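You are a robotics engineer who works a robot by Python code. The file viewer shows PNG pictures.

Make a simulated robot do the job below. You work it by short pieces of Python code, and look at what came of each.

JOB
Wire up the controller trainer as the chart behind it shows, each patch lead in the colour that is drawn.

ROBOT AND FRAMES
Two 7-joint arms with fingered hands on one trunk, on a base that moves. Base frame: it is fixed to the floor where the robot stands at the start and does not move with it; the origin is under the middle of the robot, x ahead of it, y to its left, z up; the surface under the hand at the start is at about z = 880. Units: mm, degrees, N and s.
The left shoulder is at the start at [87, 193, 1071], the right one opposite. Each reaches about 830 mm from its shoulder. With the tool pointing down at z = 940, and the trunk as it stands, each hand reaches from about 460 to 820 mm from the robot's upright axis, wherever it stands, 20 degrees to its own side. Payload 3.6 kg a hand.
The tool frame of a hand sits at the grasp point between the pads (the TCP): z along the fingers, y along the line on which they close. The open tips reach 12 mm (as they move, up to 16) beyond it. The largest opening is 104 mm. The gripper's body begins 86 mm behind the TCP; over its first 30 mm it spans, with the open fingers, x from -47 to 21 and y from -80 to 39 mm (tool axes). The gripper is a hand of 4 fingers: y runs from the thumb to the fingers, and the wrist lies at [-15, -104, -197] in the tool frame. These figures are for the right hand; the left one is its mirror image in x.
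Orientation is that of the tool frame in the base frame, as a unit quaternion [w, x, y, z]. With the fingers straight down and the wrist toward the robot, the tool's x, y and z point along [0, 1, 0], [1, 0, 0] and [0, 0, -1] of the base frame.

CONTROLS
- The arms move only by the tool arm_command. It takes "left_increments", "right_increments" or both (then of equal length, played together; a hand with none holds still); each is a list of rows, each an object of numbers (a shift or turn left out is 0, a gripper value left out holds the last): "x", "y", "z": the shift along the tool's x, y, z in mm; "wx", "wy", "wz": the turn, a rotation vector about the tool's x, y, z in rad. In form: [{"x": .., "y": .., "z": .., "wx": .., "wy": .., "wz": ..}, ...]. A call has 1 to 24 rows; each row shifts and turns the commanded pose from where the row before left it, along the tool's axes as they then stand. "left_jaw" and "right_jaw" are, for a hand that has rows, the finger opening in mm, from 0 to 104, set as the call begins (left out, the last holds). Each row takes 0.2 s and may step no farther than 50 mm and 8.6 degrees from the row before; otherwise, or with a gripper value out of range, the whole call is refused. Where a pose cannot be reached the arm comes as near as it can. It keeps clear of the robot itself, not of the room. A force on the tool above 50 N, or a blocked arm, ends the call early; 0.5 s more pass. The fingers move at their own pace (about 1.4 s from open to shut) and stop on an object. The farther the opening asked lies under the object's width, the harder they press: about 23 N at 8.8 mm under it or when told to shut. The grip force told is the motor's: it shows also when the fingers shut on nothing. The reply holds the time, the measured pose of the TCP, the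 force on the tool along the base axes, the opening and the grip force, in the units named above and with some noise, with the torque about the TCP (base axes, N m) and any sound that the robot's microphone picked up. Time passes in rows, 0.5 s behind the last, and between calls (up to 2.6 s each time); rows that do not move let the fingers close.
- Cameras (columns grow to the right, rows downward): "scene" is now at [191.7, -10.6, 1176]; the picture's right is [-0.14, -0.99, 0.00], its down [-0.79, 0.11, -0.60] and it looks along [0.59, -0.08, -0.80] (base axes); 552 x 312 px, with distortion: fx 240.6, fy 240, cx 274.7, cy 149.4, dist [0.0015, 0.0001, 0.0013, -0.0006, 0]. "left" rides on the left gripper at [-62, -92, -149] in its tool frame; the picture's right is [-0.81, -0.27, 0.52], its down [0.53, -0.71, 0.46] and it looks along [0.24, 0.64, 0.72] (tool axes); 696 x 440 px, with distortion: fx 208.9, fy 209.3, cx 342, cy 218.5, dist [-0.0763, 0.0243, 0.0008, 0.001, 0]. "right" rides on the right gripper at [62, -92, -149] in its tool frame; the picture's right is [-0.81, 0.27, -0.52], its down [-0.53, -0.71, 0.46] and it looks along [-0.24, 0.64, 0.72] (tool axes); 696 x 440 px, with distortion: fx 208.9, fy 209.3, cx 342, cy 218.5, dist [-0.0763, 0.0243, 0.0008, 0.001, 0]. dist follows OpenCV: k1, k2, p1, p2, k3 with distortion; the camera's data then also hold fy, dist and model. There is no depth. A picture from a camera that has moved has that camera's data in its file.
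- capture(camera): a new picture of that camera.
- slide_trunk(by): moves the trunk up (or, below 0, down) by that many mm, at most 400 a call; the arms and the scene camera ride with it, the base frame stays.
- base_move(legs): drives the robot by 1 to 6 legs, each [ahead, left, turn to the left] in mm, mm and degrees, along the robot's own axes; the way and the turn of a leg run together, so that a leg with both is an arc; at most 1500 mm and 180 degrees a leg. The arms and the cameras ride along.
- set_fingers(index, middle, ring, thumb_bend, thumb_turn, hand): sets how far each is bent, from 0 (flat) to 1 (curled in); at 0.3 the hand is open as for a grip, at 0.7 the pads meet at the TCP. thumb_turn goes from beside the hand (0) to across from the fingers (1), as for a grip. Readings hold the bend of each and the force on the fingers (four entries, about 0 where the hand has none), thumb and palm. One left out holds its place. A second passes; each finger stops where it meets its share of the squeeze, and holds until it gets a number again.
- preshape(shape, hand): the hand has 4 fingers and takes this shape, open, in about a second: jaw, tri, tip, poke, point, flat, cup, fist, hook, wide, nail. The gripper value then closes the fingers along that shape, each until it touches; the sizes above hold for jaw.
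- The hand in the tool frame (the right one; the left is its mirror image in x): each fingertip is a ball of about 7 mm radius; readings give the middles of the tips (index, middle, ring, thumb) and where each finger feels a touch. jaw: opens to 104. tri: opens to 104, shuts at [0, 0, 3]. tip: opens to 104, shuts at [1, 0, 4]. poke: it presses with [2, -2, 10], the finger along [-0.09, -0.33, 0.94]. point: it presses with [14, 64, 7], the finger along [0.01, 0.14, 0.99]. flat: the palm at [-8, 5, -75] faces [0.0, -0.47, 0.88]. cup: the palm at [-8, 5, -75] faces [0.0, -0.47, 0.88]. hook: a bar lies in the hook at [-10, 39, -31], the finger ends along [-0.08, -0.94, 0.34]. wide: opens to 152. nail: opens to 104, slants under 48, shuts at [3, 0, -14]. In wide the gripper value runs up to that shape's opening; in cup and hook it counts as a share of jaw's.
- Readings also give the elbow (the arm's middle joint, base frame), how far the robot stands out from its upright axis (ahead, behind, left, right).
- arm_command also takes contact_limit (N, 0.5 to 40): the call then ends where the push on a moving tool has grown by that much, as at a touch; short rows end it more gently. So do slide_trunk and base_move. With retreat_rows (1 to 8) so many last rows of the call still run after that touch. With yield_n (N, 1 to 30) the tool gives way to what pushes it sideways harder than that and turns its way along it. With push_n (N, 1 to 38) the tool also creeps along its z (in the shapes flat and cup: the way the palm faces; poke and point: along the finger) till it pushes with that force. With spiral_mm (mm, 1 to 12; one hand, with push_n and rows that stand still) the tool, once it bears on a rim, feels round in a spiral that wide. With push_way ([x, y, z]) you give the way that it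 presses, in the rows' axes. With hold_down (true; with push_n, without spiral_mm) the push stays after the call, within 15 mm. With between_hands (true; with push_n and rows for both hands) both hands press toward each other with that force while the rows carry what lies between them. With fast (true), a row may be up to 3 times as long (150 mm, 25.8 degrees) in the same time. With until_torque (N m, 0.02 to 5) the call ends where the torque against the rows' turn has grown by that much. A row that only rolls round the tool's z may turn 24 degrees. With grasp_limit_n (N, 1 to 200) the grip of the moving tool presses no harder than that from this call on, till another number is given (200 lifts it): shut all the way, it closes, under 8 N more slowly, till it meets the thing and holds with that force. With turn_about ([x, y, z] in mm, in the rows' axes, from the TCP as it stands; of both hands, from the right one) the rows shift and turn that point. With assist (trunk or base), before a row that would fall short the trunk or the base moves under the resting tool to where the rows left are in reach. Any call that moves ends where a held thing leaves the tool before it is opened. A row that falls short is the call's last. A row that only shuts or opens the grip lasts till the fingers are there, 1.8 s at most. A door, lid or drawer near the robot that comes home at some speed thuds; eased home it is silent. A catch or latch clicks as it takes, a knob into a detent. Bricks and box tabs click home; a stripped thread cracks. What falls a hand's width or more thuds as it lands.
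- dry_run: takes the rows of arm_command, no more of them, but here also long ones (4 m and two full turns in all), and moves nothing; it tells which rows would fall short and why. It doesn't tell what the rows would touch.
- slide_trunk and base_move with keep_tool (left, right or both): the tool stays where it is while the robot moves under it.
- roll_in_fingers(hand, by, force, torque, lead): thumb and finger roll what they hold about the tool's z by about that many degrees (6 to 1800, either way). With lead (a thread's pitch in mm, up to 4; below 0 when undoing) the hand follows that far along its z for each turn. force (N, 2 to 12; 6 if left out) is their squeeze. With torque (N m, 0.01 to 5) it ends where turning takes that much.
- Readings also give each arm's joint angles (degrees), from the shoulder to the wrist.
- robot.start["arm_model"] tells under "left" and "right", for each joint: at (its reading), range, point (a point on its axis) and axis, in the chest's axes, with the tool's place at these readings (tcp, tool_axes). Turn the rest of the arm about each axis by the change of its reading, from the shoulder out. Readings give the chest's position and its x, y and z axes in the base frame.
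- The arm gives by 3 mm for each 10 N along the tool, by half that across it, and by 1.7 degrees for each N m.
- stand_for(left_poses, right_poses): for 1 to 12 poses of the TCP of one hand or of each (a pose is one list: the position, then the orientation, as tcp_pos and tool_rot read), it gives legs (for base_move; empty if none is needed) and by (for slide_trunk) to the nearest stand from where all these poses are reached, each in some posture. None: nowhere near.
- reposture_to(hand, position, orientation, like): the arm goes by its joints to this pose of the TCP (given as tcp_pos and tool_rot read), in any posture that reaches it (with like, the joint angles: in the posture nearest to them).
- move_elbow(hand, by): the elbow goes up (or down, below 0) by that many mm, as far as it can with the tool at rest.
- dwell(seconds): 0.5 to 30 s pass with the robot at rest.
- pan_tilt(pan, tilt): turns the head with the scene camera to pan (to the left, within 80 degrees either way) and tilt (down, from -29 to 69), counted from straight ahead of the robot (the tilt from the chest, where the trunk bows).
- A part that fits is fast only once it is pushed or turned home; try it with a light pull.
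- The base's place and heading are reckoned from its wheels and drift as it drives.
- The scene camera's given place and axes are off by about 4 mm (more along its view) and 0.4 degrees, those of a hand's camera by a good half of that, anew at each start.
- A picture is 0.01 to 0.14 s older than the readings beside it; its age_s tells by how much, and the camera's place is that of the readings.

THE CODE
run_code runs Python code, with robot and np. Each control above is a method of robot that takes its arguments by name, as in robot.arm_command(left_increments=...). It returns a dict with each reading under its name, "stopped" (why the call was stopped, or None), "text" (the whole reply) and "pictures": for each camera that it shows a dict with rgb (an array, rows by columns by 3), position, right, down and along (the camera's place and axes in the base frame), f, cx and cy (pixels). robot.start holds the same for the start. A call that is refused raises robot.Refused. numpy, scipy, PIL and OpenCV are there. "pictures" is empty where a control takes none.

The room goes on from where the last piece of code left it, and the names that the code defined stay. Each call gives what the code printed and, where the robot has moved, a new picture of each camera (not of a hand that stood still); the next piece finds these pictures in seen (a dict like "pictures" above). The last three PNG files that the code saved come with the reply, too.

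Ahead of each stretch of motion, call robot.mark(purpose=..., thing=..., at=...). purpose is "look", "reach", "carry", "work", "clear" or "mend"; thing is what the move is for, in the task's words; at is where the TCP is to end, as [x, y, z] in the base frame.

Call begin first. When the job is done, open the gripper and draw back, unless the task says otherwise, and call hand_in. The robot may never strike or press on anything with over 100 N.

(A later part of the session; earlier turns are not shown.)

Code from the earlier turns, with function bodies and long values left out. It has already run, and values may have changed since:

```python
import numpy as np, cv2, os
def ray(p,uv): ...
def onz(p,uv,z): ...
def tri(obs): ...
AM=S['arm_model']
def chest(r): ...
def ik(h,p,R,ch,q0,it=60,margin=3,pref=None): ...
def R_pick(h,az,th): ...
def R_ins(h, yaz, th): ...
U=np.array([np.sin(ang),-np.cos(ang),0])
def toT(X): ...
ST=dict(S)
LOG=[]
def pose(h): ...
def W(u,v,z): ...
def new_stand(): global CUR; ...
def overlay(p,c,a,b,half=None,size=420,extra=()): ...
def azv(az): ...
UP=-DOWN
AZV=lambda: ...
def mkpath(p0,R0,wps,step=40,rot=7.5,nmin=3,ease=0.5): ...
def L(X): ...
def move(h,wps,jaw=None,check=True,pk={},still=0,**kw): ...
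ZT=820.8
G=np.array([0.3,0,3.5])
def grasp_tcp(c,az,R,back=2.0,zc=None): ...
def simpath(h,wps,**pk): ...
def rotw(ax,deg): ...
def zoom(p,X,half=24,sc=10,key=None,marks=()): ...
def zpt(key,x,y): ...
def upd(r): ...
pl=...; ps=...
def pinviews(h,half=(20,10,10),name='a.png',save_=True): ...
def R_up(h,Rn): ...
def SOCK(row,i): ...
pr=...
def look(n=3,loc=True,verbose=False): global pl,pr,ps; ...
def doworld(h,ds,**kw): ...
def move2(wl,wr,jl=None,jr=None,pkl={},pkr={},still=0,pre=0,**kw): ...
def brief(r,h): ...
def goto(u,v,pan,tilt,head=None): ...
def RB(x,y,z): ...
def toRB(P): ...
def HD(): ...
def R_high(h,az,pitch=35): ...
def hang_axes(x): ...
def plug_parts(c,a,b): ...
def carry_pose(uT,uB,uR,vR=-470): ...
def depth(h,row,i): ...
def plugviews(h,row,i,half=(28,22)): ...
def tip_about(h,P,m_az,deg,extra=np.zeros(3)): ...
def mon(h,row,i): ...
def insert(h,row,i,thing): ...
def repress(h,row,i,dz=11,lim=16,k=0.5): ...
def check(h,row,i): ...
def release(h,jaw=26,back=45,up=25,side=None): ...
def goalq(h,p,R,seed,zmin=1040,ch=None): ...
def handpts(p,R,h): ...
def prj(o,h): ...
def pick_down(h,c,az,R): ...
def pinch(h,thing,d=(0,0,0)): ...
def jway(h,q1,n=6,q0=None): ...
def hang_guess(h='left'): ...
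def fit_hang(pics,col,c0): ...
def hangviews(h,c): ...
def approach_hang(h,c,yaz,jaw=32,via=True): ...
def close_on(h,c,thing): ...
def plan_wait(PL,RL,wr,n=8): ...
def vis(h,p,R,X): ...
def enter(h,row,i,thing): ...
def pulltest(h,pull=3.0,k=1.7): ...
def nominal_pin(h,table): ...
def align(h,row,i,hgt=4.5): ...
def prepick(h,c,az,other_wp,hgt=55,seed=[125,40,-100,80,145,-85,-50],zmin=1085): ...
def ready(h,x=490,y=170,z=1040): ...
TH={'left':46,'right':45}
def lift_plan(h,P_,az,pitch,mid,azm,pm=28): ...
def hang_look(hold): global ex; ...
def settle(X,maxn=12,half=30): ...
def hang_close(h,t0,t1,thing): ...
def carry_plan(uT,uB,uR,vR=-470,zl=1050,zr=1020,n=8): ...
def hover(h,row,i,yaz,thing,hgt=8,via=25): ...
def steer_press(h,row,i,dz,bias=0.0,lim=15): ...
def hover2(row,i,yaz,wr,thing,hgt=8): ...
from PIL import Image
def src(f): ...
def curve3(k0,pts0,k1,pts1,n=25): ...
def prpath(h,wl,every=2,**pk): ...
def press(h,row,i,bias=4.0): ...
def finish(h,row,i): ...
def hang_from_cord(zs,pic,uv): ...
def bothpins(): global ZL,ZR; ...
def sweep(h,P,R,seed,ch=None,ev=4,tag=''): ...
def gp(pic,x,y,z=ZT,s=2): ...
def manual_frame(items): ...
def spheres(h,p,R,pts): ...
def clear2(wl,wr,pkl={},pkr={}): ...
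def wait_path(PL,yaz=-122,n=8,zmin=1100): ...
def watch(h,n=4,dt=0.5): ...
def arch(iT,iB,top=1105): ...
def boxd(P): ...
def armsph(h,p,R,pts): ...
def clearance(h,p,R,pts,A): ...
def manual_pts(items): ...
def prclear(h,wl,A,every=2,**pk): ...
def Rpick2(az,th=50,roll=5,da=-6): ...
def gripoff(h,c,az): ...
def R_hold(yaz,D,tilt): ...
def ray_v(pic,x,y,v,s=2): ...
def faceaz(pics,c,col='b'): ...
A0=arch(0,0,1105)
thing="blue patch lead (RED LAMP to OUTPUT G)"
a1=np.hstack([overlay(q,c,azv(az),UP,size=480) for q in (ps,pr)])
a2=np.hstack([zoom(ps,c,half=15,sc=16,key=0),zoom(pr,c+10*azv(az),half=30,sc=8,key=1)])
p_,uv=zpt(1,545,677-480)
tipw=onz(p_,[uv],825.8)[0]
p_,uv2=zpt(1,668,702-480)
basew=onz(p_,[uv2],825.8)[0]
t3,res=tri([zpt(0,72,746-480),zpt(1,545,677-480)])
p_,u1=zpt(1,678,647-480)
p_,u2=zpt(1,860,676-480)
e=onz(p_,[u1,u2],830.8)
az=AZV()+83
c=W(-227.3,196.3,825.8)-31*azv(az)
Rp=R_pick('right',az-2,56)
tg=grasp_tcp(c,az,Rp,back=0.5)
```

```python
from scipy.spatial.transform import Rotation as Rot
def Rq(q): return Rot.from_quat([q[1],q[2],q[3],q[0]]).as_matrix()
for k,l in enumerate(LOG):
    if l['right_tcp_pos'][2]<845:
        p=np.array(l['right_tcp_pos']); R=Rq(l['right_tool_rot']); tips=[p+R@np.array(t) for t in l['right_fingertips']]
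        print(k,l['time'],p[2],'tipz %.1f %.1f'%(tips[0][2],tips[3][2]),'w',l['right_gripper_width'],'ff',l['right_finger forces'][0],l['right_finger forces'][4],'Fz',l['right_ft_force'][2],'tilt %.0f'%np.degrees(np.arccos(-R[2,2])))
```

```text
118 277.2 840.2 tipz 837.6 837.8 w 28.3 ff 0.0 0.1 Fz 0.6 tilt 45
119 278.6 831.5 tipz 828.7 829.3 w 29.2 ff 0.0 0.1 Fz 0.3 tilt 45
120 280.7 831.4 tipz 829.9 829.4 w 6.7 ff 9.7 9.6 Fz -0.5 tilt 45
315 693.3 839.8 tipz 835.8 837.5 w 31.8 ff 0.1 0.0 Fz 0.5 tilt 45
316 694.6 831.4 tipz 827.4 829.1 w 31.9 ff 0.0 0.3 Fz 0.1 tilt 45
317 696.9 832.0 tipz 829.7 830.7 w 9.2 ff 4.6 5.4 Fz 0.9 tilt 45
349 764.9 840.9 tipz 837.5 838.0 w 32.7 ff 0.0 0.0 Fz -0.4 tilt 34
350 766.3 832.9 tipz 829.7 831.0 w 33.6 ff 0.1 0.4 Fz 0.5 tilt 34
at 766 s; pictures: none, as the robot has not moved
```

```python
for k,l in enumerate(LOG):
    if l['left_tcp_pos'][2]<836:
        p=np.array(l['left_tcp_pos']); R=Rq(l['left_tool_rot']); tips=[p+R@np.array(t) for t in l['left_fingertips']]
        print(k,l['time'],p[2],'tipz %.1f %.1f'%(tips[0][2],tips[3][2]),'w',l['left_gripper_width'],'ff',l['left_finger forces'][0],l['left_finger forces'][4],'Fz',l['left_ft_force'][2],'tilt %.0f'%np.degrees(np.arccos(-R[2,2])))
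for k in range(316,324):
    l=LOG[k]; print(k,l['time'],l['right_tcp_pos'],l['right_gripper_width'],l['right_finger forces'],l['right_fingertips'][0],l['right_fingertips'][3])
print(G, ST['right_fingertips'], LOG[-1].get('text','')[-600:])
Image.fromarray(np.hstack([zoom(pr,c,half=45,sc=7),zoom(ps,c,half=21,sc=15)])).save('a.png')
```

```text
6 19.6 831.7 tipz 828.5 829.8 w 31.2 ff 0.2 0.6 Fz 0.9 tilt 45
7 20.3 831.8 tipz 828.6 830.9 w 18.9 ff 0.0 1.1 Fz 2.3 tilt 45
8 21.1 831.6 tipz 831.8 829.2 w 7.8 ff 13.7 14.5 Fz 0.0 tilt 45
44 111.2 832.3 tipz 829.7 830.0 w 29.0 ff 0.9 0.0 Fz 2.1 tilt 45
45 113.1 831.9 tipz 831.2 831.1 w 8.9 ff 9.3 9.6 Fz 0.1 tilt 45
82 190.6 831.2 tipz 829.7 830.5 w 26.0 ff 0.0 0.0 Fz 0.4 tilt 45
83 192.3 831.4 tipz 830.4 830.8 w 9.8 ff 9.3 10.1 Fz -0.3 tilt 45
162 397.2 831.3 tipz 830.4 830.6 w 28.2 ff 0.0 0.0 Fz -0.3 tilt 45
163 398.2 831.9 tipz 829.1 829.2 w 32.7 ff 0.0 0.6 Fz 0.1 tilt 45
164 400.8 831.9 tipz 831.1 830.9 w 7.3 ff 10.0 11.1 Fz 1.3 tilt 45
205 483.3 832.3 tipz 829.6 830.9 w 37.9 ff 0.1 1.3 Fz 1.1 tilt 45
206 484.8 831.1 tipz 827.4 829.4 w 3.1 ff 5.5 2.1 Fz 5.6 tilt 45
242 555.0 831.9 tipz 830.8 831.4 w 22.8 ff 0.6 0.7 Fz -1.1 tilt 45
243 556.0 832.4 tipz 828.8 830.0 w 28.7 ff 0.0 0.4 Fz 0.1 tilt 45
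244 557.5 831.8 tipz 830.8 830.2 w 8.3 ff 10.2 11.5 Fz 0.2 tilt 45
285 628.9 832.3 tipz 827.8 830.3 w 33.4 ff 0.6 0.0 Fz 0.0 tilt 40
286 630.3 833.4 tipz 830.9 831.3 w 6.9 ff 7.9 7.9 Fz -0.4 tilt 40
316 694.6 [292.6, 135.8, 831.4] 31.9 [0.0, 0.0, 0.0, 0.1, 0.3, 0.1] [-0.9, 23.0, 4.8] [0.2, -24.2, 3.5]
317 696.9 [293.0, 136.4, 832.0] 9.2 [4.6, 0.1, 0.1, 0.0, 5.4, 0.0] [1.1, 12.7, 4.3] [1.1, -10.6, 2.9]
318 697.9 [294.9, 128.6, 854.5] 9.0 [4.6, 0.0, 0.0, 0.1, 4.4, 0.0] [1.1, 12.7, 4.3] [0.5, -11.3, 3.8]
319 698.9 [297.4, 123.1, 874.2] 9.4 [8.7, 0.0, 0.0, 0.0, 8.6, 0.0] [1.1, 12.7, 4.3] [-0.3, -9.3, 3.0]
320 703.9 [253.3, 90.2, 1231.0] 8.6 [8.8, 0.0, 0.0, 0.1, 8.9, 0.1] [1.8, 11.7, 4.4] [0.2, -10.9, 3.3]
321 707.0 [254.1, 90.5, 1233.5] 8.9 [9.4, 0.0, 0.0, 0.0, 9.3, 0.0] [1.8, 11.7, 4.4] [0.8, -9.5, 3.2]
322 708.9 [254.1, 90.5, 1233.5] 8.9 [9.4, 0.1, 0.0, 0.0, 9.4, 0.0] [1.8, 11.7, 4.4] [0.8, -9.5, 3.2]
323 711.2 [254.1, 90.6, 1233.3] 8.9 [9.3, 0.0, 0.1, 0.0, 9.2, 0.0] [1.8, 11.7, 4.4] [0.8, -9.5, 3.2]
[0.3 0.  3.5] [[-0.2, 22.6, 3.8], [-8.9, -3.6, -48.3], [-25.3, -6.6, -55.8], [1.4, -24.1, 3.1]] 0.5, -56.4, 66.7, 99.8, -46.8, 12.9]
right_elbow: [210.5, 14.2, 998.1]
right joints allow a turn about the tool's z of: [90.0, -40.0]
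trunk travel left (down, up): [-302.0, 234.0]
robot x, y, heading: [-155.1, 372.8, 17.3]
stands out: [704.0, 284.0, 560.0, 554.0]
chest position: [-90.0, 392.3, 1082.7]
chest axes: [[0.7896, 0.2478, -0.5614], [-0.2995, 0.9541, 0.0], [0.5356, 0.1682, 0.8275]]
head pan, tilt: [-27.9, 33.9]
stops so far: 2
stopped in row 4 (right hand): the force on the tool changed by as much as was asked; the commanded pose now lies on the row's line, as far along as the tool got
at 766 s; pictures: a.png
```

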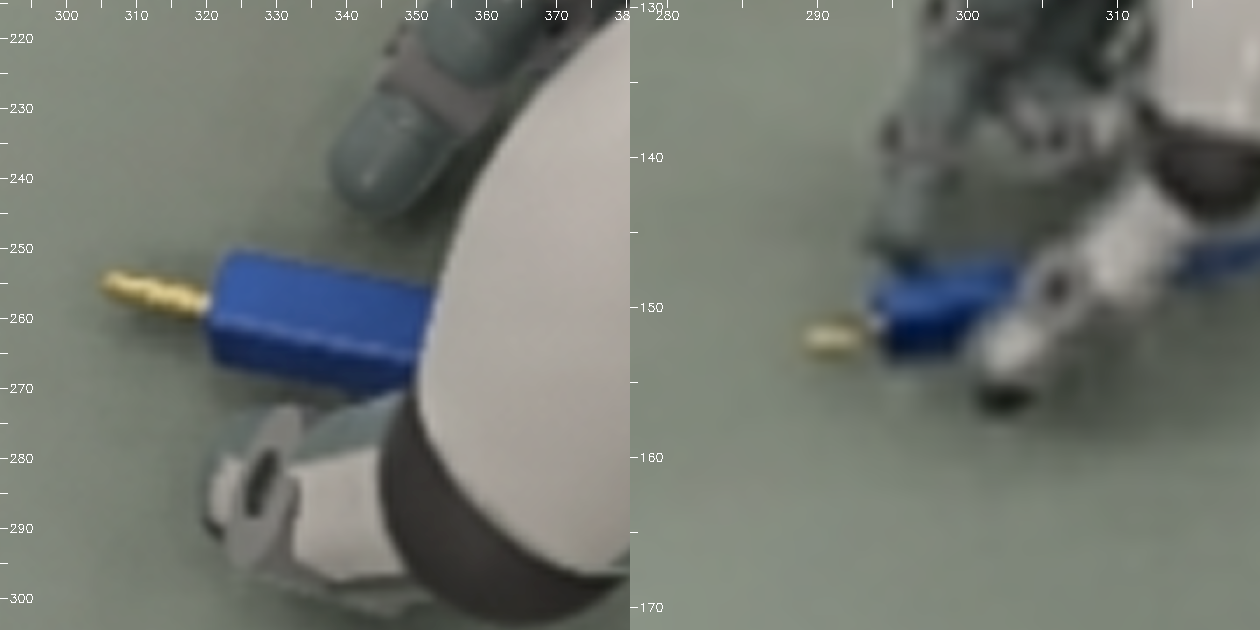

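```python
r=pinch('right',thing,d=1.0*azv(az)+[0,0,-1.0])
TH['right']=56; nominal_pin('right',True)
look(loc=False)
Image.fromarray(np.hstack([zoom(pr,c,half=45,sc=7),zoom(ps,c,half=21,sc=15)])).save('a.png')
```

```text
right t 767.7 stop: None | T [-194.2  193.7  832.8] F [0.2, 0.2, 2.7] w 6.0 ff 1.6 q [ 93  60 -56  67 100 -47  13] elbowT [-104. -220.  997.]
[[0.6, 10.1, 4.9], [-8.9, -3.6, -48.3], [-25.3, -6.6, -55.8], [1.0, -13.2, 4.2]] [1.6, 0.0, 0.0, 0.0, 3.5, 0.0]
at 768 s; pictures: scene, right, a.png
```

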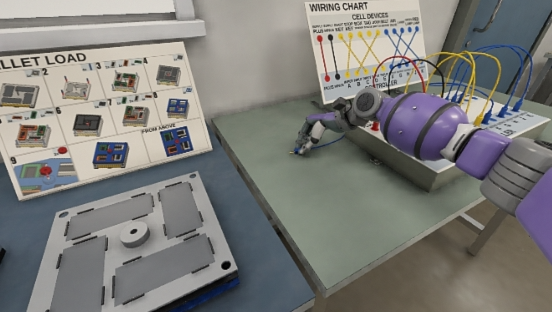

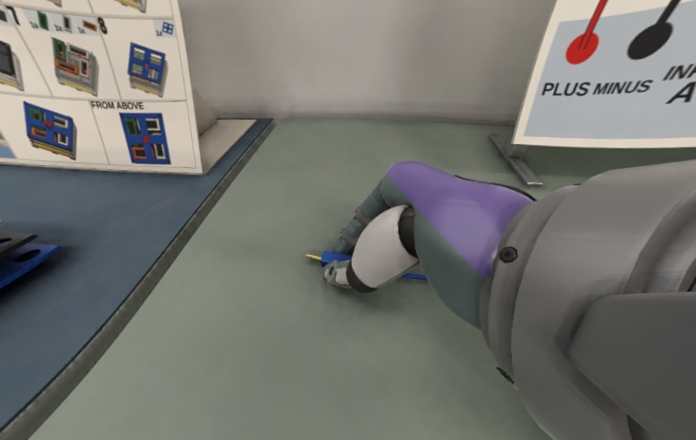

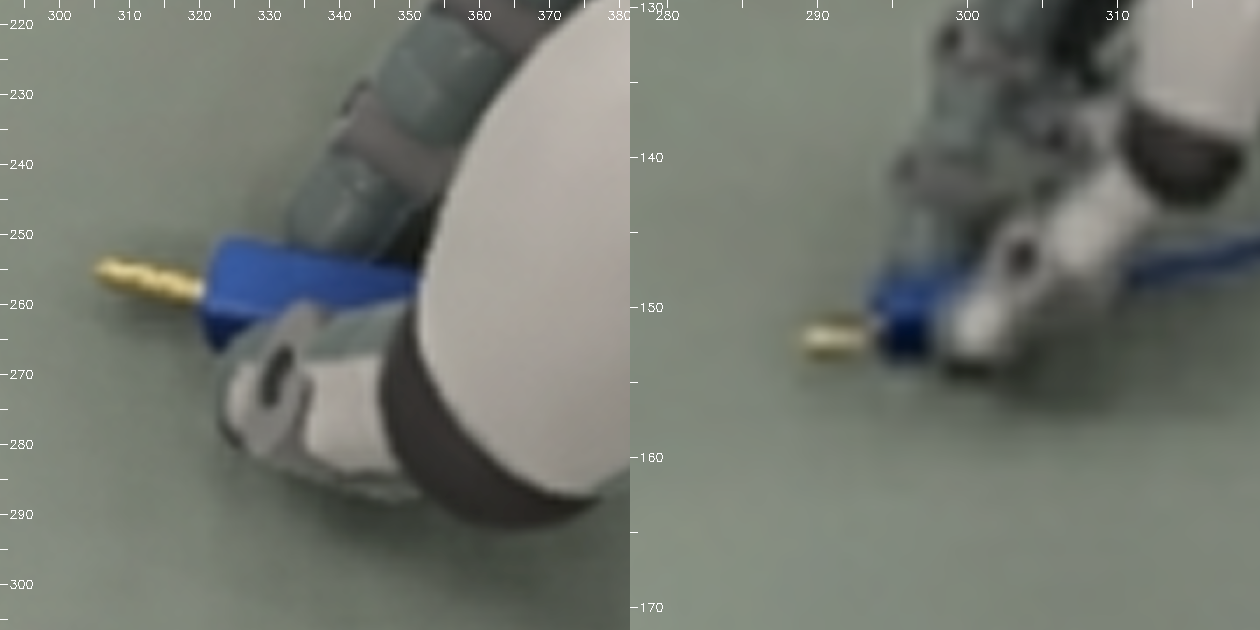

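```python
for k in range(205,210):
    l=LOG[k]; print(k,l['time'],l['left_tcp_pos'],l['left_gripper_width'],l['left_finger forces'],l['left_fingertips'][0],l['left_fingertips'][3])
robot.mark(purpose="carry", thing=thing, at=L(pose('right')[0]+[0,0,25]))
r=doworld('right',[[0,0,0.8],[0,0,0.7],[0,0,0.3],[0,0,0.2]])
print(r['right_fingertips'],r['right_finger forces'],r['right_grasp_force'])
```

```text
205 483.3 [638.0, -777.6, 832.3] 37.9 [0.1, 0.0, 0.0, 0.0, 1.3, 0.0] [-0.1, 25.2, 3.8] [-0.2, -26.3, 2.3]
206 484.8 [639.0, -776.1, 831.1] 3.1 [5.5, 0.0, 0.0, 0.0, 2.1, 0.0] [-0.4, 12.8, 5.6] [-0.8, -12.2, 3.2]
207 486.1 [637.0, -776.3, 845.5] 7.2 [10.7, 0.1, 0.1, 0.0, 10.7, 0.1] [-1.0, 11.6, 4.1] [-0.7, -10.3, 3.5]
208 490.7 [681.9, -863.9, 1383.9] 6.0 [9.4, 0.1, 0.0, 0.0, 9.5, 0.1] [-1.0, 11.6, 4.1] [-0.7, -10.3, 3.5]
209 491.9 [682.0, -863.7, 1383.2] 6.0 [9.6, 0.0, 0.1, 0.0, 9.4, 0.1] [-1.0, 11.6, 4.1] [-0.7, -10.3, 3.5]
t 768.9 stop  | moved uvz [-0.8 -0.9 -0.1] F uvz [-0.63 -0.02  0.5 ] Tq [-0.01, 0.01, 0.0] w 8.7 ff 8.7 8.7
[[1.0, 8.8, 3.4], [-7.4, -3.1, -58.4], [-25.5, -6.5, -64.2], [1.2, -11.0, 3.1]] [8.7, 0.0, 0.0, 0.0, 8.7, 0.1] 10.0
at 769 s; pictures: scene
```

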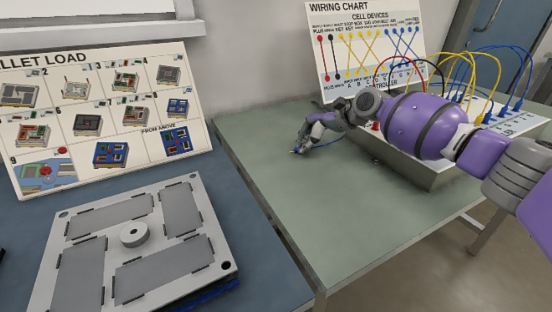

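```python
def R_hold(yaz,D,tilt): return rotw(np.cross(UP,azv(HD()+D)),tilt)@R_ins('right',HD()+yaz,TH['right'])
for k in (319,320,321,322,323,324,325):
    l=LOG[k]; x,y,hd=l['robot x, y, heading']; Rz=rotw(UP,-hd)
    f=lambda p:(Rz@(np.array(p)-[x,y,0])).round()
    print(k,l['time'],'R',f(l['right_tcp_pos']),'elb',f(l['right_elbow']),l['right_joint angles'],'L',f(l['left_tcp_pos']),l['left_joint angles'],l['chest position'][2])
p0,R0=pose('right')
wl=[(p0+[0,0,25],R0),(W(-205,175,1000),R_hold(25,-65,70)),(W(-215,150,1110),R_hold(65,-20,44)),(W(-225,110,1185),R_hold(105,35,25)),(W(-235,0,1232),R_hold(135,90,20))]
for w in wl: print(toRB(w[0]).round(), np.degrees(Rot.from_matrix(w[1]@R0.T).magnitude()).round())
prclear('right',wl,A0,every=2)
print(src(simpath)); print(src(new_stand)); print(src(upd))
```

```text
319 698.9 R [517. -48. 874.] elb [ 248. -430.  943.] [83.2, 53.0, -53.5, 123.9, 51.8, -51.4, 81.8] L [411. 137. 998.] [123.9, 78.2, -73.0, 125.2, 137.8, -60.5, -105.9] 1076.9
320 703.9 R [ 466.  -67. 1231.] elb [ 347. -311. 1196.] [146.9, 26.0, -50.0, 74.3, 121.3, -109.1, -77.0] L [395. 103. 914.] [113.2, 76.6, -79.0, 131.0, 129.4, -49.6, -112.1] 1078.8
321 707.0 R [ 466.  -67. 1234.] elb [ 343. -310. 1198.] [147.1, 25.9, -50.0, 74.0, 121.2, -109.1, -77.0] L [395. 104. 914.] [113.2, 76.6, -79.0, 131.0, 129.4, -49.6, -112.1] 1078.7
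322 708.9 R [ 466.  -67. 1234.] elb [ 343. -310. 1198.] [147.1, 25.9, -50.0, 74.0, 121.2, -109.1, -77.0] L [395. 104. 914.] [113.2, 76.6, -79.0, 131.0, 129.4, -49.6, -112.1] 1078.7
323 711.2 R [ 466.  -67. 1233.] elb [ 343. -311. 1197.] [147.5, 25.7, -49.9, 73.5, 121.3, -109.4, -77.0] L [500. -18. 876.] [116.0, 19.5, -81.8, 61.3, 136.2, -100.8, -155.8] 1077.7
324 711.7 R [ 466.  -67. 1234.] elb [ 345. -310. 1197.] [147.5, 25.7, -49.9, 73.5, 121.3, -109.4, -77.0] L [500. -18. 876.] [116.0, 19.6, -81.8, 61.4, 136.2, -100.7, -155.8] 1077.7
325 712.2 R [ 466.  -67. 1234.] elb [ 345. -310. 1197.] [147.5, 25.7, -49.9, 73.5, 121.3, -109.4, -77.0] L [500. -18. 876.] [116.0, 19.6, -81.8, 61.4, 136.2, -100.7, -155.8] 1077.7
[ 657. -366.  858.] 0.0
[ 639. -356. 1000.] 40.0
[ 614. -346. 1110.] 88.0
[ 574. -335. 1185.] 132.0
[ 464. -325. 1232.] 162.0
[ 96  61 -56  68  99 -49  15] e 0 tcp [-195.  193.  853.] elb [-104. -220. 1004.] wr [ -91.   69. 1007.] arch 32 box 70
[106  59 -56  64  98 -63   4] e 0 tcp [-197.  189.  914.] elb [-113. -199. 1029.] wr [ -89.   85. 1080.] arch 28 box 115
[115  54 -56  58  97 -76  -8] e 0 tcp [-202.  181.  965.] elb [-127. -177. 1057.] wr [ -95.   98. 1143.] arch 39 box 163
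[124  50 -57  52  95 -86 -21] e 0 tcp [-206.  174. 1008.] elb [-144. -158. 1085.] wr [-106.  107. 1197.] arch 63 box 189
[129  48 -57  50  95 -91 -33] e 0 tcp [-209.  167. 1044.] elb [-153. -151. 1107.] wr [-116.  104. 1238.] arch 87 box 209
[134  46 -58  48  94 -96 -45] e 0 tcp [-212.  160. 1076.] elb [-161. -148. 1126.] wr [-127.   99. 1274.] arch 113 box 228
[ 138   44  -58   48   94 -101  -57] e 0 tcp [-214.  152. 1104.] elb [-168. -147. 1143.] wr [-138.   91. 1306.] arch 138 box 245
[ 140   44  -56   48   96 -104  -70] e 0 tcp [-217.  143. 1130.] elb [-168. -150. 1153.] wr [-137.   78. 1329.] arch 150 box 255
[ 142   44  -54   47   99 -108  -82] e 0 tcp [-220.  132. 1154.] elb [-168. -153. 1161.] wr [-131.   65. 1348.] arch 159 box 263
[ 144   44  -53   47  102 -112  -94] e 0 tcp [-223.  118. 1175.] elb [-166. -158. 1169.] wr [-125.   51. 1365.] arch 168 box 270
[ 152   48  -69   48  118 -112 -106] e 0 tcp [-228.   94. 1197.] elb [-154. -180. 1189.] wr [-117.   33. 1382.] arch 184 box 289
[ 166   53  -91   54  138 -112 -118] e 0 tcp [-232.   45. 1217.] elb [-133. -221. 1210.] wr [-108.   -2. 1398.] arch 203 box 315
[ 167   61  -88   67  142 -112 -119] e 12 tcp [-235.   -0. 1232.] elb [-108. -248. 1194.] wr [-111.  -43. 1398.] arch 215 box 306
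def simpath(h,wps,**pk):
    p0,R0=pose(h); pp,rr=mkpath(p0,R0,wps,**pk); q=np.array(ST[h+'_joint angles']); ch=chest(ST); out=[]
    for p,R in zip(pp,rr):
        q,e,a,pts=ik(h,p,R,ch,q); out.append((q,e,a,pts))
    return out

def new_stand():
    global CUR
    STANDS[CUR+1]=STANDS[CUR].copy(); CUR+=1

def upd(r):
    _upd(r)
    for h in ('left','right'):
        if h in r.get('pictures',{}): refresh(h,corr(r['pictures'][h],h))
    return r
at 769 s; pictures: none, as the robot has not moved
```

```python
wl1=[(p0+[0,0,25],R0),(W(-205,175,1000),R_hold(25,-65,70)),(W(-215,150,1110),R_hold(65,-20,44)),(W(-219,135,1150),R_hold(85,7,33))]
o=simpath('right',wl1); q=o[-1][0]; cp,cR=chest(ST); pe,Re=wl1[-1]
for s in np.linspace(0,260,6):
    ch=(cp+s*U,cR); q,e,a,pts=ik('right',pe,Re,ch,q); print(s,np.round(q),'e %.0f'%e,toT(pts[3]).round(),'arch %.0f box %.0f'%clearance('right',pe,Re,pts,A0))
pp,rr=mkpath(pe,Re,[(W(-225,100,1190),R_hold(108,40,25)),(W(-235,0,1232),R_hold(135,90,20))])
for p,R in zip(pp,rr):
    q,e,a,pts=ik('right',p,R,ch,q); print(np.round(q),'e %.0f'%e,toT(p).round(),toT(pts[3]).round(),'arch %.0f box %.0f'%clearance('right',p,R,pts,A0))
print(AM['right']['range'])
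print('left',toT(pose('left')[0]))
```

```text
0.0 [ 142.   44.  -55.   49.   97. -107.  -80.] e 0 [-167. -153. 1160.] arch 161 box 261
52.0 [ 139.   43.  -55.   59.   98. -104.  -71.] e 0 [-119. -147. 1152.] arch 140 box 234
104.0 [ 138.   40.  -55.   65.   99. -101.  -63.] e 0 [ -79. -137. 1149.] arch 117 box 220
156.0 [138.  36. -56.  69.  98. -98. -56.] e 0 [ -45. -125. 1151.] arch 96 box 215
208.0 [138.  32. -57.  70.  97. -95. -51.] e 0 [ -16. -112. 1155.] arch 82 box 217
260.0 [139.  26. -58.  70.  95. -93. -46.] e 0 [   7. -101. 1161.] arch 75 box 221
[139.  26. -58.  70.  95. -93. -46.] e 0 [-219.  135. 1150.] [   7. -101. 1161.] arch 75 box 221
[139.  26. -57.  70.  96. -93. -50.] e 0 [-220.  132. 1156.] [   7. -101. 1162.] arch 77 box 223
[140.  26. -56.  70.  98. -95. -56.] e 0 [-221.  123. 1169.] [   9. -103. 1165.] arch 79 box 225
[140.  27. -54.  72. 101. -96. -62.] e 0 [-223.  111. 1181.] [  12. -105. 1166.] arch 82 box 227
[140.  27. -52.  73. 104. -98. -68.] e 0 [-226.   96. 1193.] [  15. -107. 1168.] arch 85 box 229
[140.  28. -49.  75. 108. -99. -72.] e 0 [-228.   75. 1205.] [  20. -109. 1168.] arch 87 box 229
[ 140.   29.  -46.   79.  111. -101.  -76.] e 0 [-231.   48. 1216.] [  26. -111. 1167.] arch 90 box 229
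[ 140.   30.  -43.   83.  116. -102.  -78.] e 0 [-234.   17. 1227.] [  31. -114. 1167.] arch 93 box 229
[ 140.   30.  -42.   85.  118. -103.  -79.] e 0 [-235.   -0. 1232.] [  33. -115. 1168.] arch 94 box 230
[[-66.0, 170.0], [-23.0, 147.0], [-147.0, 147.0], [2.0, 144.0], [-164.0, 164.0], [-115.0, 115.0], [-172.0, 172.0]]
left [-698.75  -64.84  998.3 ]
at 769 s; pictures: none, as the robot has not moved
```

```python
robot.mark(purpose="carry", thing=thing, at=L(wl1[-1][0]))
r=move('right',wl1,pk=dict(step=30),contact_limit=None) if False else move('right',wl1,pk=dict(step=30))
look(loc=False)
Image.fromarray(ps['rgb']).resize((1656,936),Image.LANCZOS).save('a.png')
pinviews('right'); Image.open('a.png').save('b.png')
Image.fromarray(ps['rgb']).resize((1656,936),Image.LANCZOS).save('a.png')
print(ST['right_fingertips'],ST['right_finger forces'])
```

```text
right t 772.8 stop: None | T [-219.4  135.1 1150.6] F [0.3, -0.6, 0.6] w 9.2 ff 9.6 q [ 141   43  -53   49   95 -108  -80] elbowT [-169. -150. 1160.]
   err [-0.01  0.4   0.6 ] deg 0.06
[[1.5, 9.8, 4.1], [-8.6, -1.7, -58.8], [-25.1, -4.8, -65.9], [1.2, -11.0, 3.1]] [9.6, 0.1, 0.1, 0.0, 9.4, 0.1]
at 774 s; pictures: scene, right, b.png, a.png
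```

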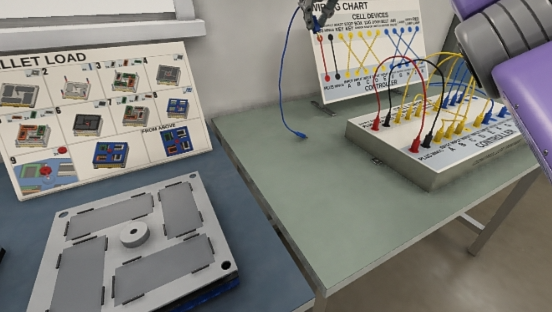

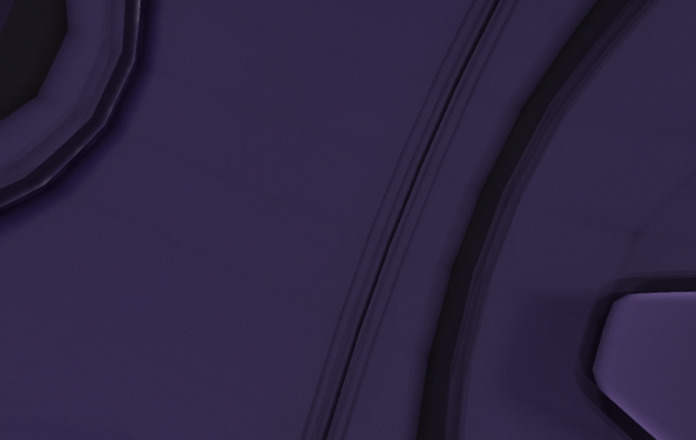

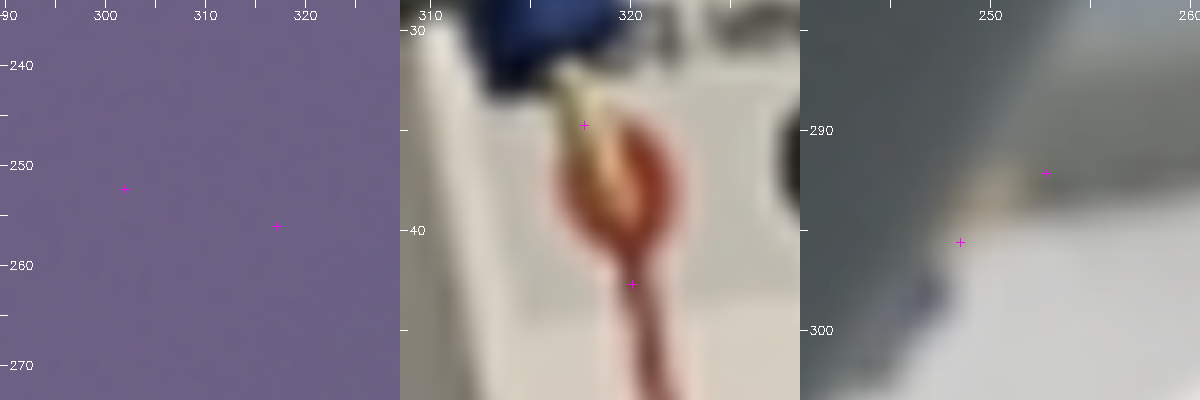

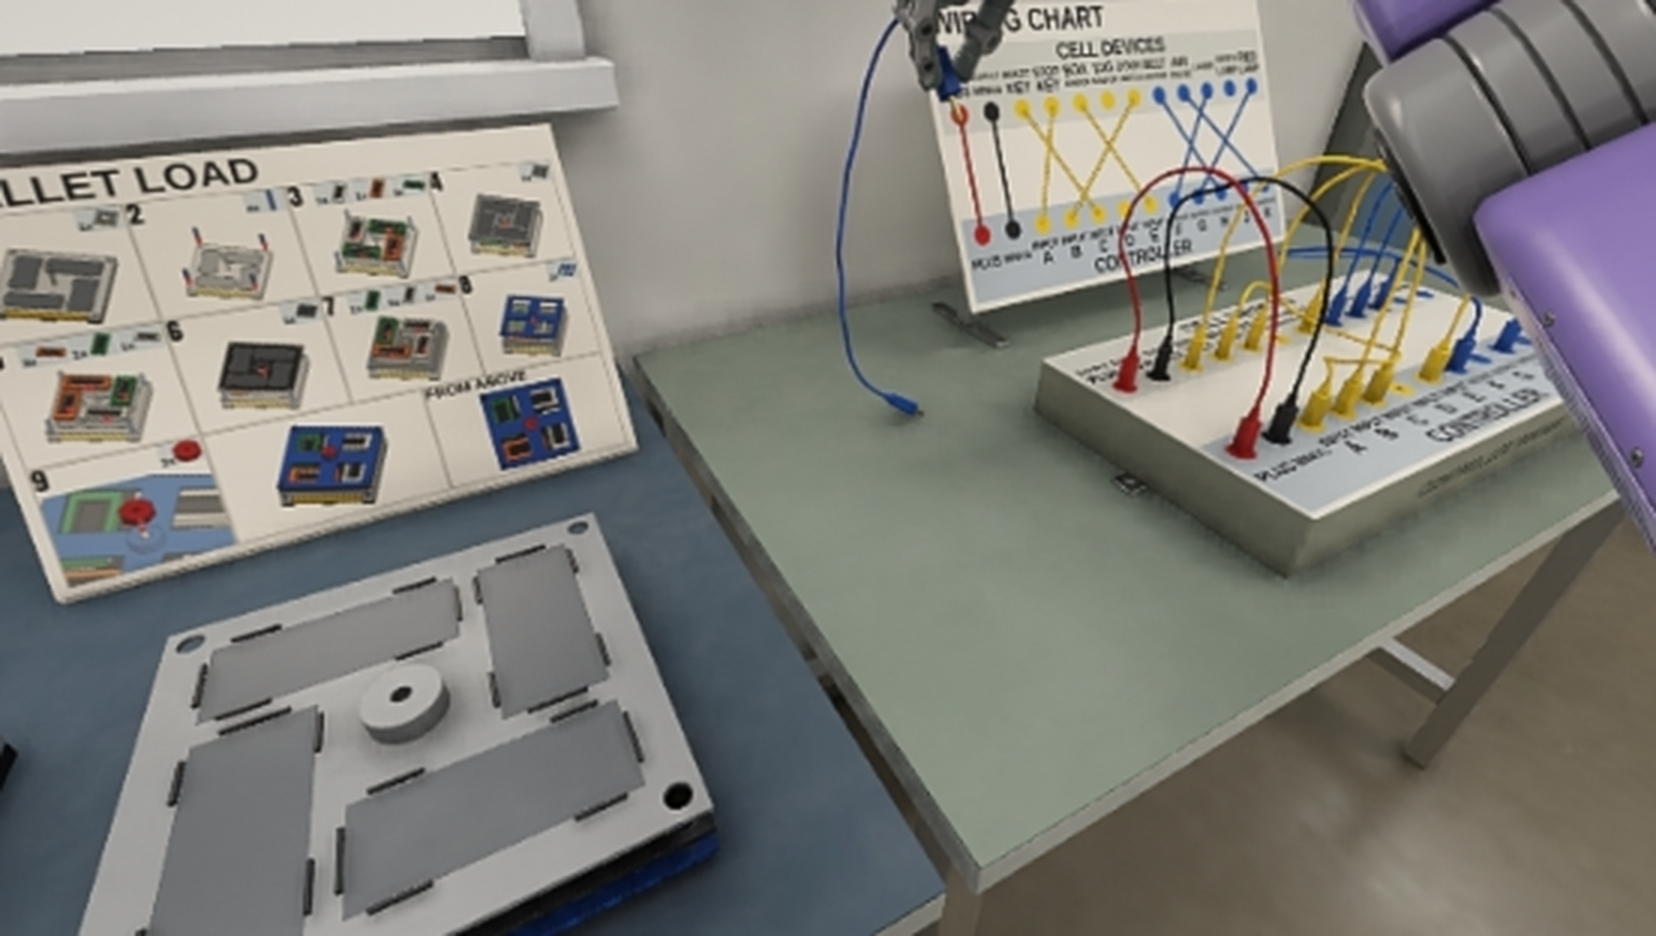

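```python
x,y,hd=LOG[320]['robot x, y, heading']; print('third lead stand',toT([x,y,0]))
Rl=Rq(LOG[320]['left_tool_rot']); print('left yaz',np.degrees(np.arctan2(Rl[1,1],Rl[0,1]))-hd, np.degrees(np.arccos(-Rl[2,2])))
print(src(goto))
robot.mark(purpose="carry", thing=thing, at=L(pose('right')[0]))
r=upd(robot.base_move(legs=[[-8,-258,0]],keep_tool='right')); print(r['stopped']); brief(r,'right'); brief(r,'left')
new_stand(); x,y,hd=ST['robot x, y, heading']; print(toT([x,y,0]),hd-AZV())
```

```text
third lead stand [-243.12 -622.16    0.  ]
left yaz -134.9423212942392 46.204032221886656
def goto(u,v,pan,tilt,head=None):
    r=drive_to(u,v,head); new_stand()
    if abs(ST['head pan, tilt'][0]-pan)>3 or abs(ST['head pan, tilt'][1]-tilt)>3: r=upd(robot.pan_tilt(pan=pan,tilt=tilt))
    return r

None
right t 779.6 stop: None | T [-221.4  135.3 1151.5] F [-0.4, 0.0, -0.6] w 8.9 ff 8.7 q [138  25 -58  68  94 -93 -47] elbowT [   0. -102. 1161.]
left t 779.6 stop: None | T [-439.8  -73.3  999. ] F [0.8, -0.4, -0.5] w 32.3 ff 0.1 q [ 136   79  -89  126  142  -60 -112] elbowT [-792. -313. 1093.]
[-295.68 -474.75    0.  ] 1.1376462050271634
at 780 s; pictures: scene, left
```

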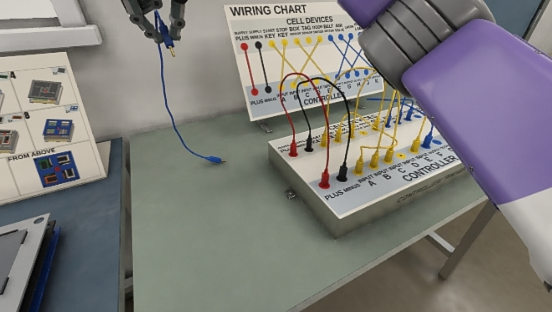

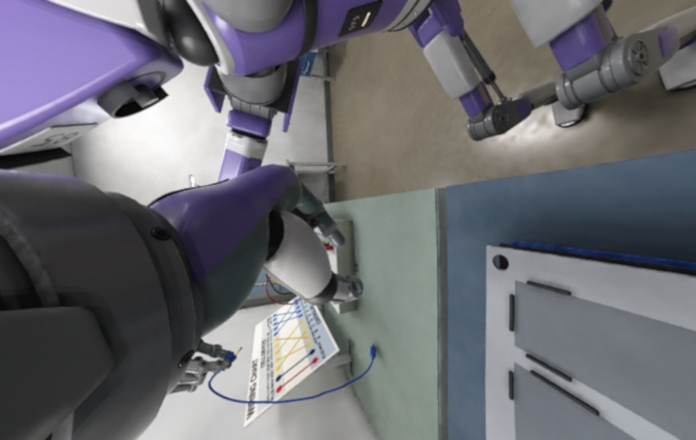

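```python
look(loc=False)
marks=[SOCK(r_,i) for r_ in (0,1) for i in range(12)]
Image.fromarray(np.hstack([zoom(ps,SOCK(1,0),half=20,sc=10,key=0,marks=marks),zoom(ps,SOCK(0,0),half=20,sc=10,key=1,marks=marks),zoom(ps,SOCK(0,5),half=20,sc=10,key=2,marks=marks)])).save('a.png')
b=onz(ps,[(107,176)],821)[0]; print('chart bottom right',toT(b))
d=ray(ps,[(89,52)])[0]; t=(toT(b)[0]-toT(ps['position'])[0])/(d@U); print('chart top right',toT(ps['position']+t*d))
print('pallet corner',toT(onz(ps,[(47,215)],865)[0]))
wl=[(RB(395,103,930),R_ins('left',HD()-140,46)),(RB(497,40,880),R_ins('left',HD()-187,46)),(RB(500,-18,876),R_ins('left',HD()-187,46))]
for q,e,a,pts in simpath('left',wl)[::3]: print(np.round(q),'e %.0f'%e,'elb',toT(pts[3]).round(),'wr',toT(pts[5]).round())
```

```text
chart bottom right [-414.2   317.59  821.  ]
chart top right [-414.2   727.69 1034.39]
pallet corner [-485.28  174.19  865.  ]
[ 137.   80.  -89.  126.  142.  -61. -112.] e 0 elb [-790. -314. 1093.] wr [-607.  -96. 1147.]
[ 128.   73.  -95.  126.  139.  -54. -124.] e 0 elb [-779. -278. 1079.] wr [-570.  -78. 1071.]
[ 123.   53.  -94.  102.  145.  -73. -145.] e 0 elb [-724. -186. 1068.] wr [-533.   30. 1042.]
[ 121.   29.  -94.   67.  144.  -99. -163.] e 0 elb [-617. -106. 1058.] wr [-466.  139. 1028.]
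at 780 s; pictures: a.png
```

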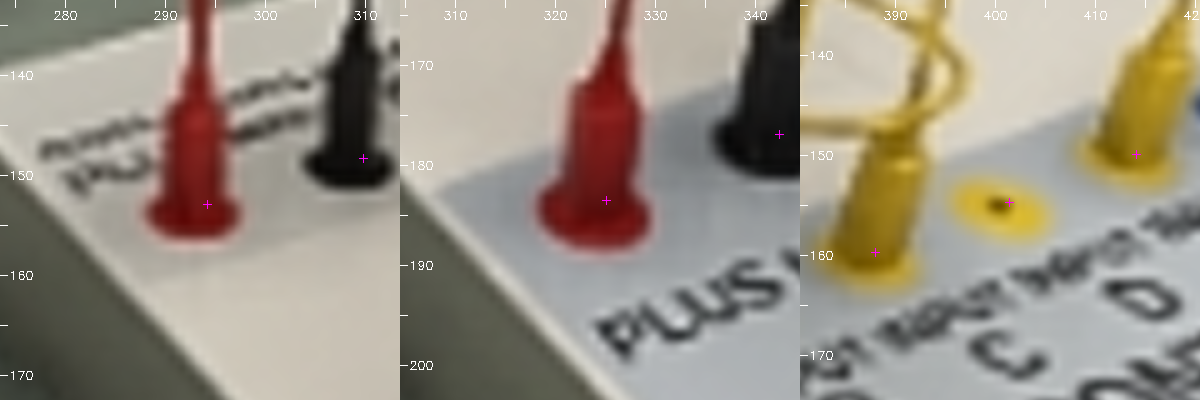

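```python
manual_frame([((1,0),zpt(0,193,214)),((0,0),zpt(1,594,214)),((0,5),zpt(2,1000,205))])
wr=[(W(-225,100,1192),R_hold(108,40,25)),(RB(465,-65,1236),R_hold(135,90,20))]
wl=[(RB(395,103,925),R_ins('left',HD()-140,46))]
robot.mark(purpose="carry", thing=thing, at=L(wr[-1][0]))
r=move2(wl,wr,pkr=dict(step=20,rot=6),still=3)
look(loc=False)
Image.fromarray(ps['rgb']).resize((1656,936),Image.LANCZOS).save('a.png')
Image.fromarray(pl['rgb']).resize((1392,880),Image.LANCZOS).save('b.png')
```

```text
shift [-3.12  3.52  5.79] res [ 0.   0.   0.1 -0.2 -0.1  0.3  0.2]
robot T [-294.14 -471.1 ] heading rel 0.8
left t 782.7 stop: None | T [-401.3  -75.9  923. ] F [-0.5, -0.2, -0.4] w 32.3 ff 0.0 q [ 125   75  -93  128  136  -52 -120] elbowT [-781. -282. 1079.]
   err [ 2.03 -0.82 -2.  ]
right t 782.7 stop: None | T [-237.6   -4.8 1233.8] F [-1.4, -0.2, 0.3] w 8.8 ff 8.8 q [ 138   29  -40   86  116 -104  -77] elbowT [  31. -112. 1168.]
   err [-0.14  2.01 -2.2 ]
at 784 s; pictures: scene, right, left, a.png, b.png
```

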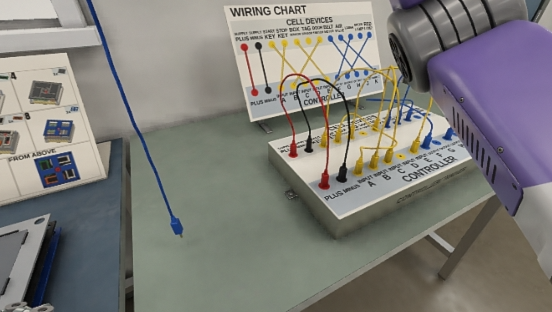

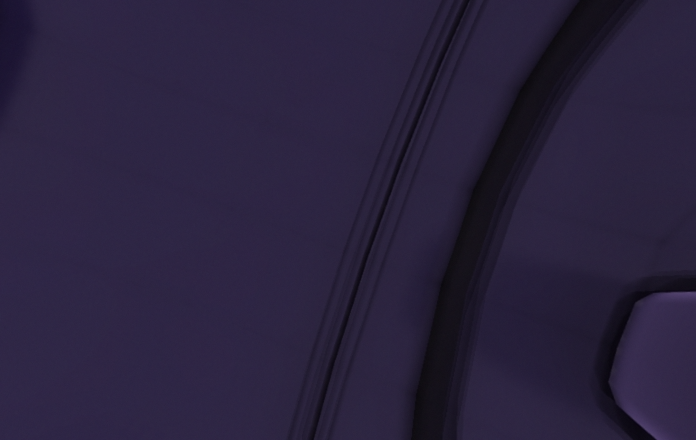

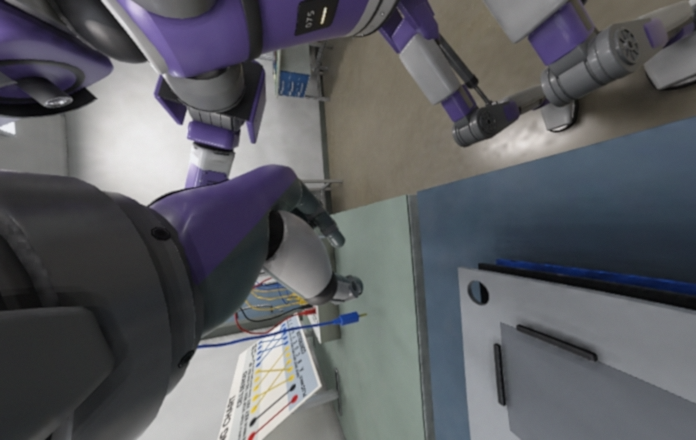

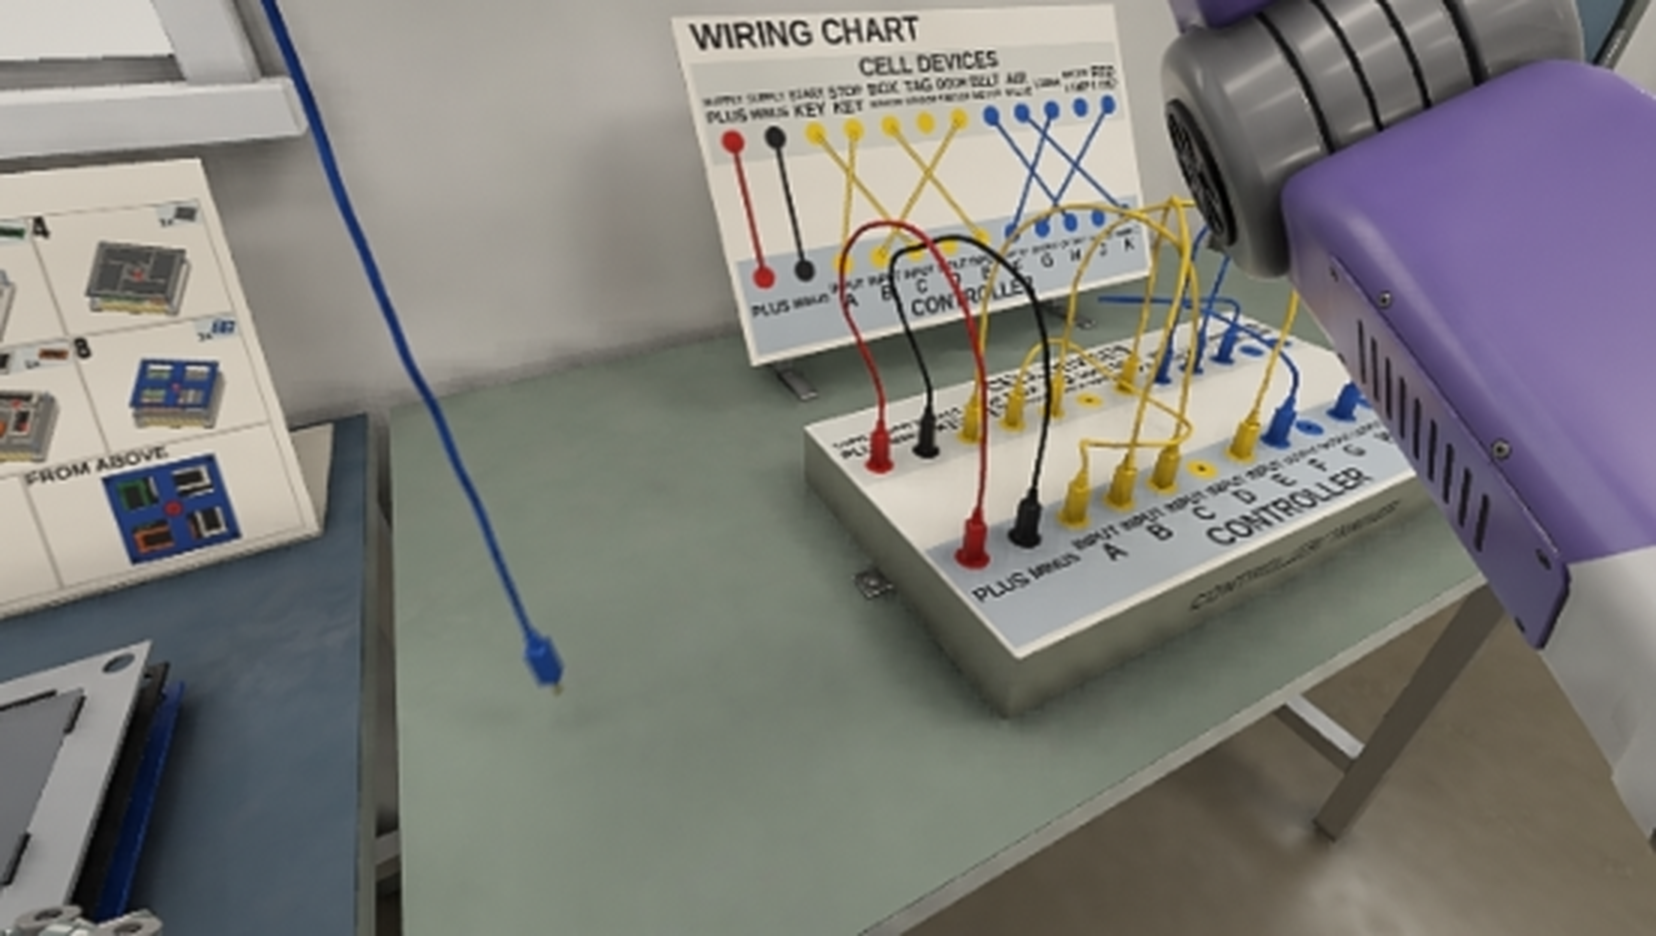

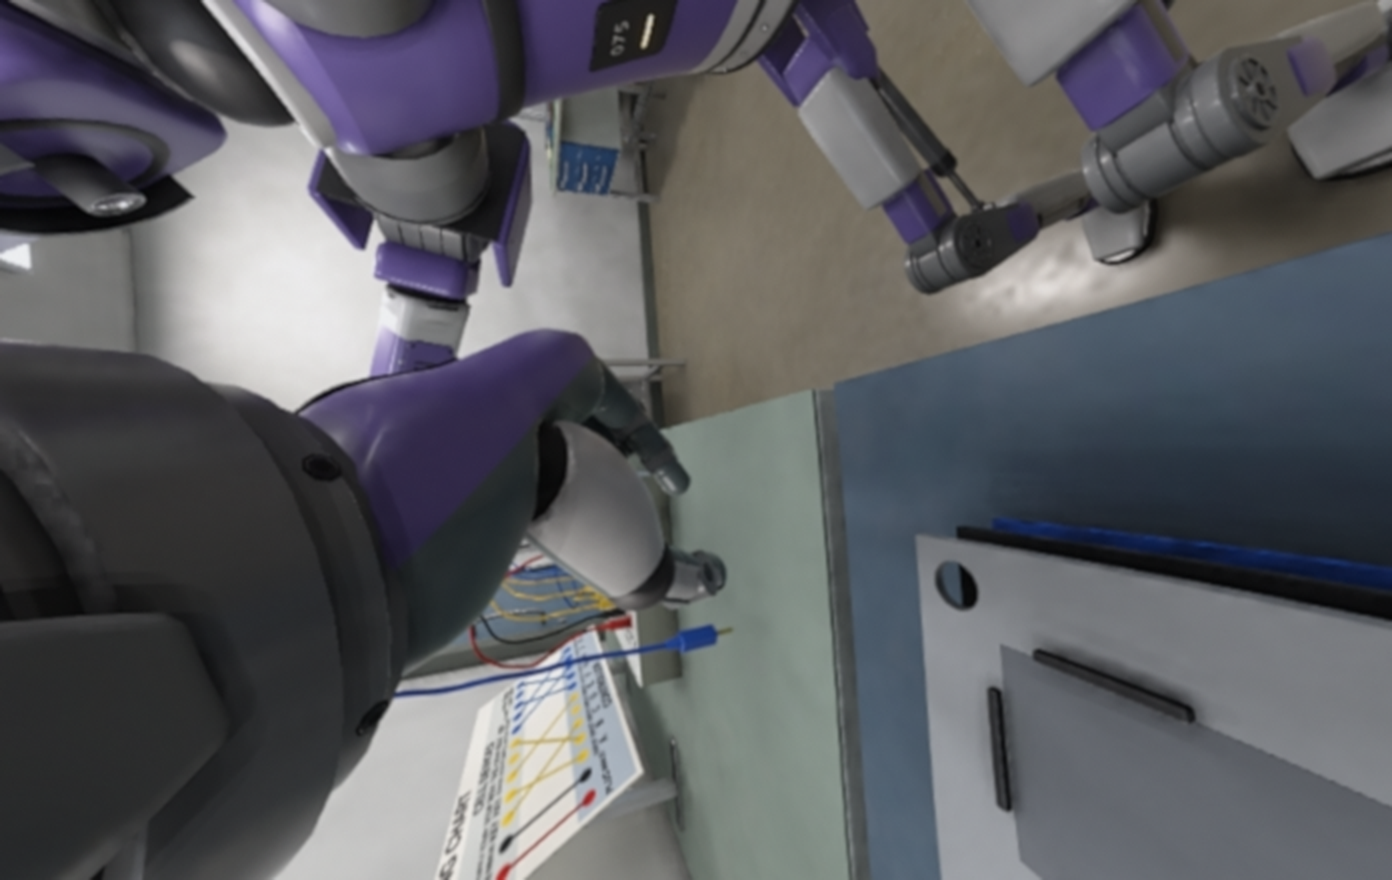

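```python
look(loc=False)
tip0,res=tri([(ps,(186,231)),(pl,(366,315))]); print(toT(tip0),toRB(tip0),res)
c=tip0+[0,0,31]
hangviews('left',c)
```

```text
[-264.72   41.99  846.31] [512.63 -36.63 846.31] [array([0.5, 1.3]), array([-0.8,  1.4])]
at 786 s; pictures: a.png
```

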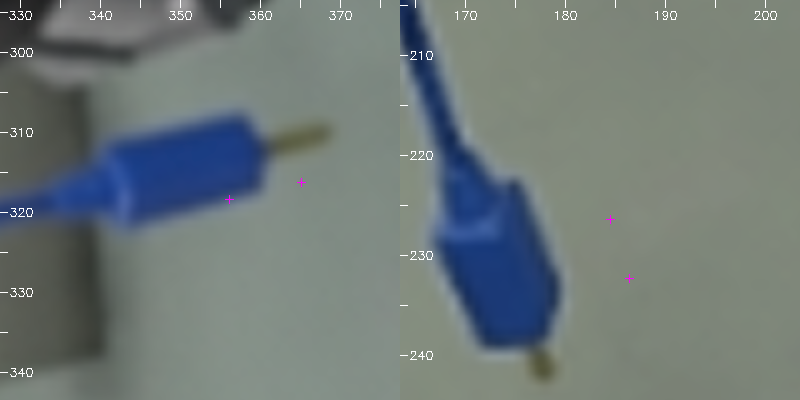

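```python
tipA,res=tri([zpt(0,331,131),zpt(1,547,380)]); print(toT(tipA),res)
look(loc=False); c=tipA+[0,0,31]; hangviews('left',c); a1=np.array(Image.open('a.png')); Image.fromarray(a1).save('a.png')
```

```text
[-280.96   26.16  846.67] [array([-0.2,  0.3]), array([0.1, 0.3])]
at 786 s; pictures: a.png
```

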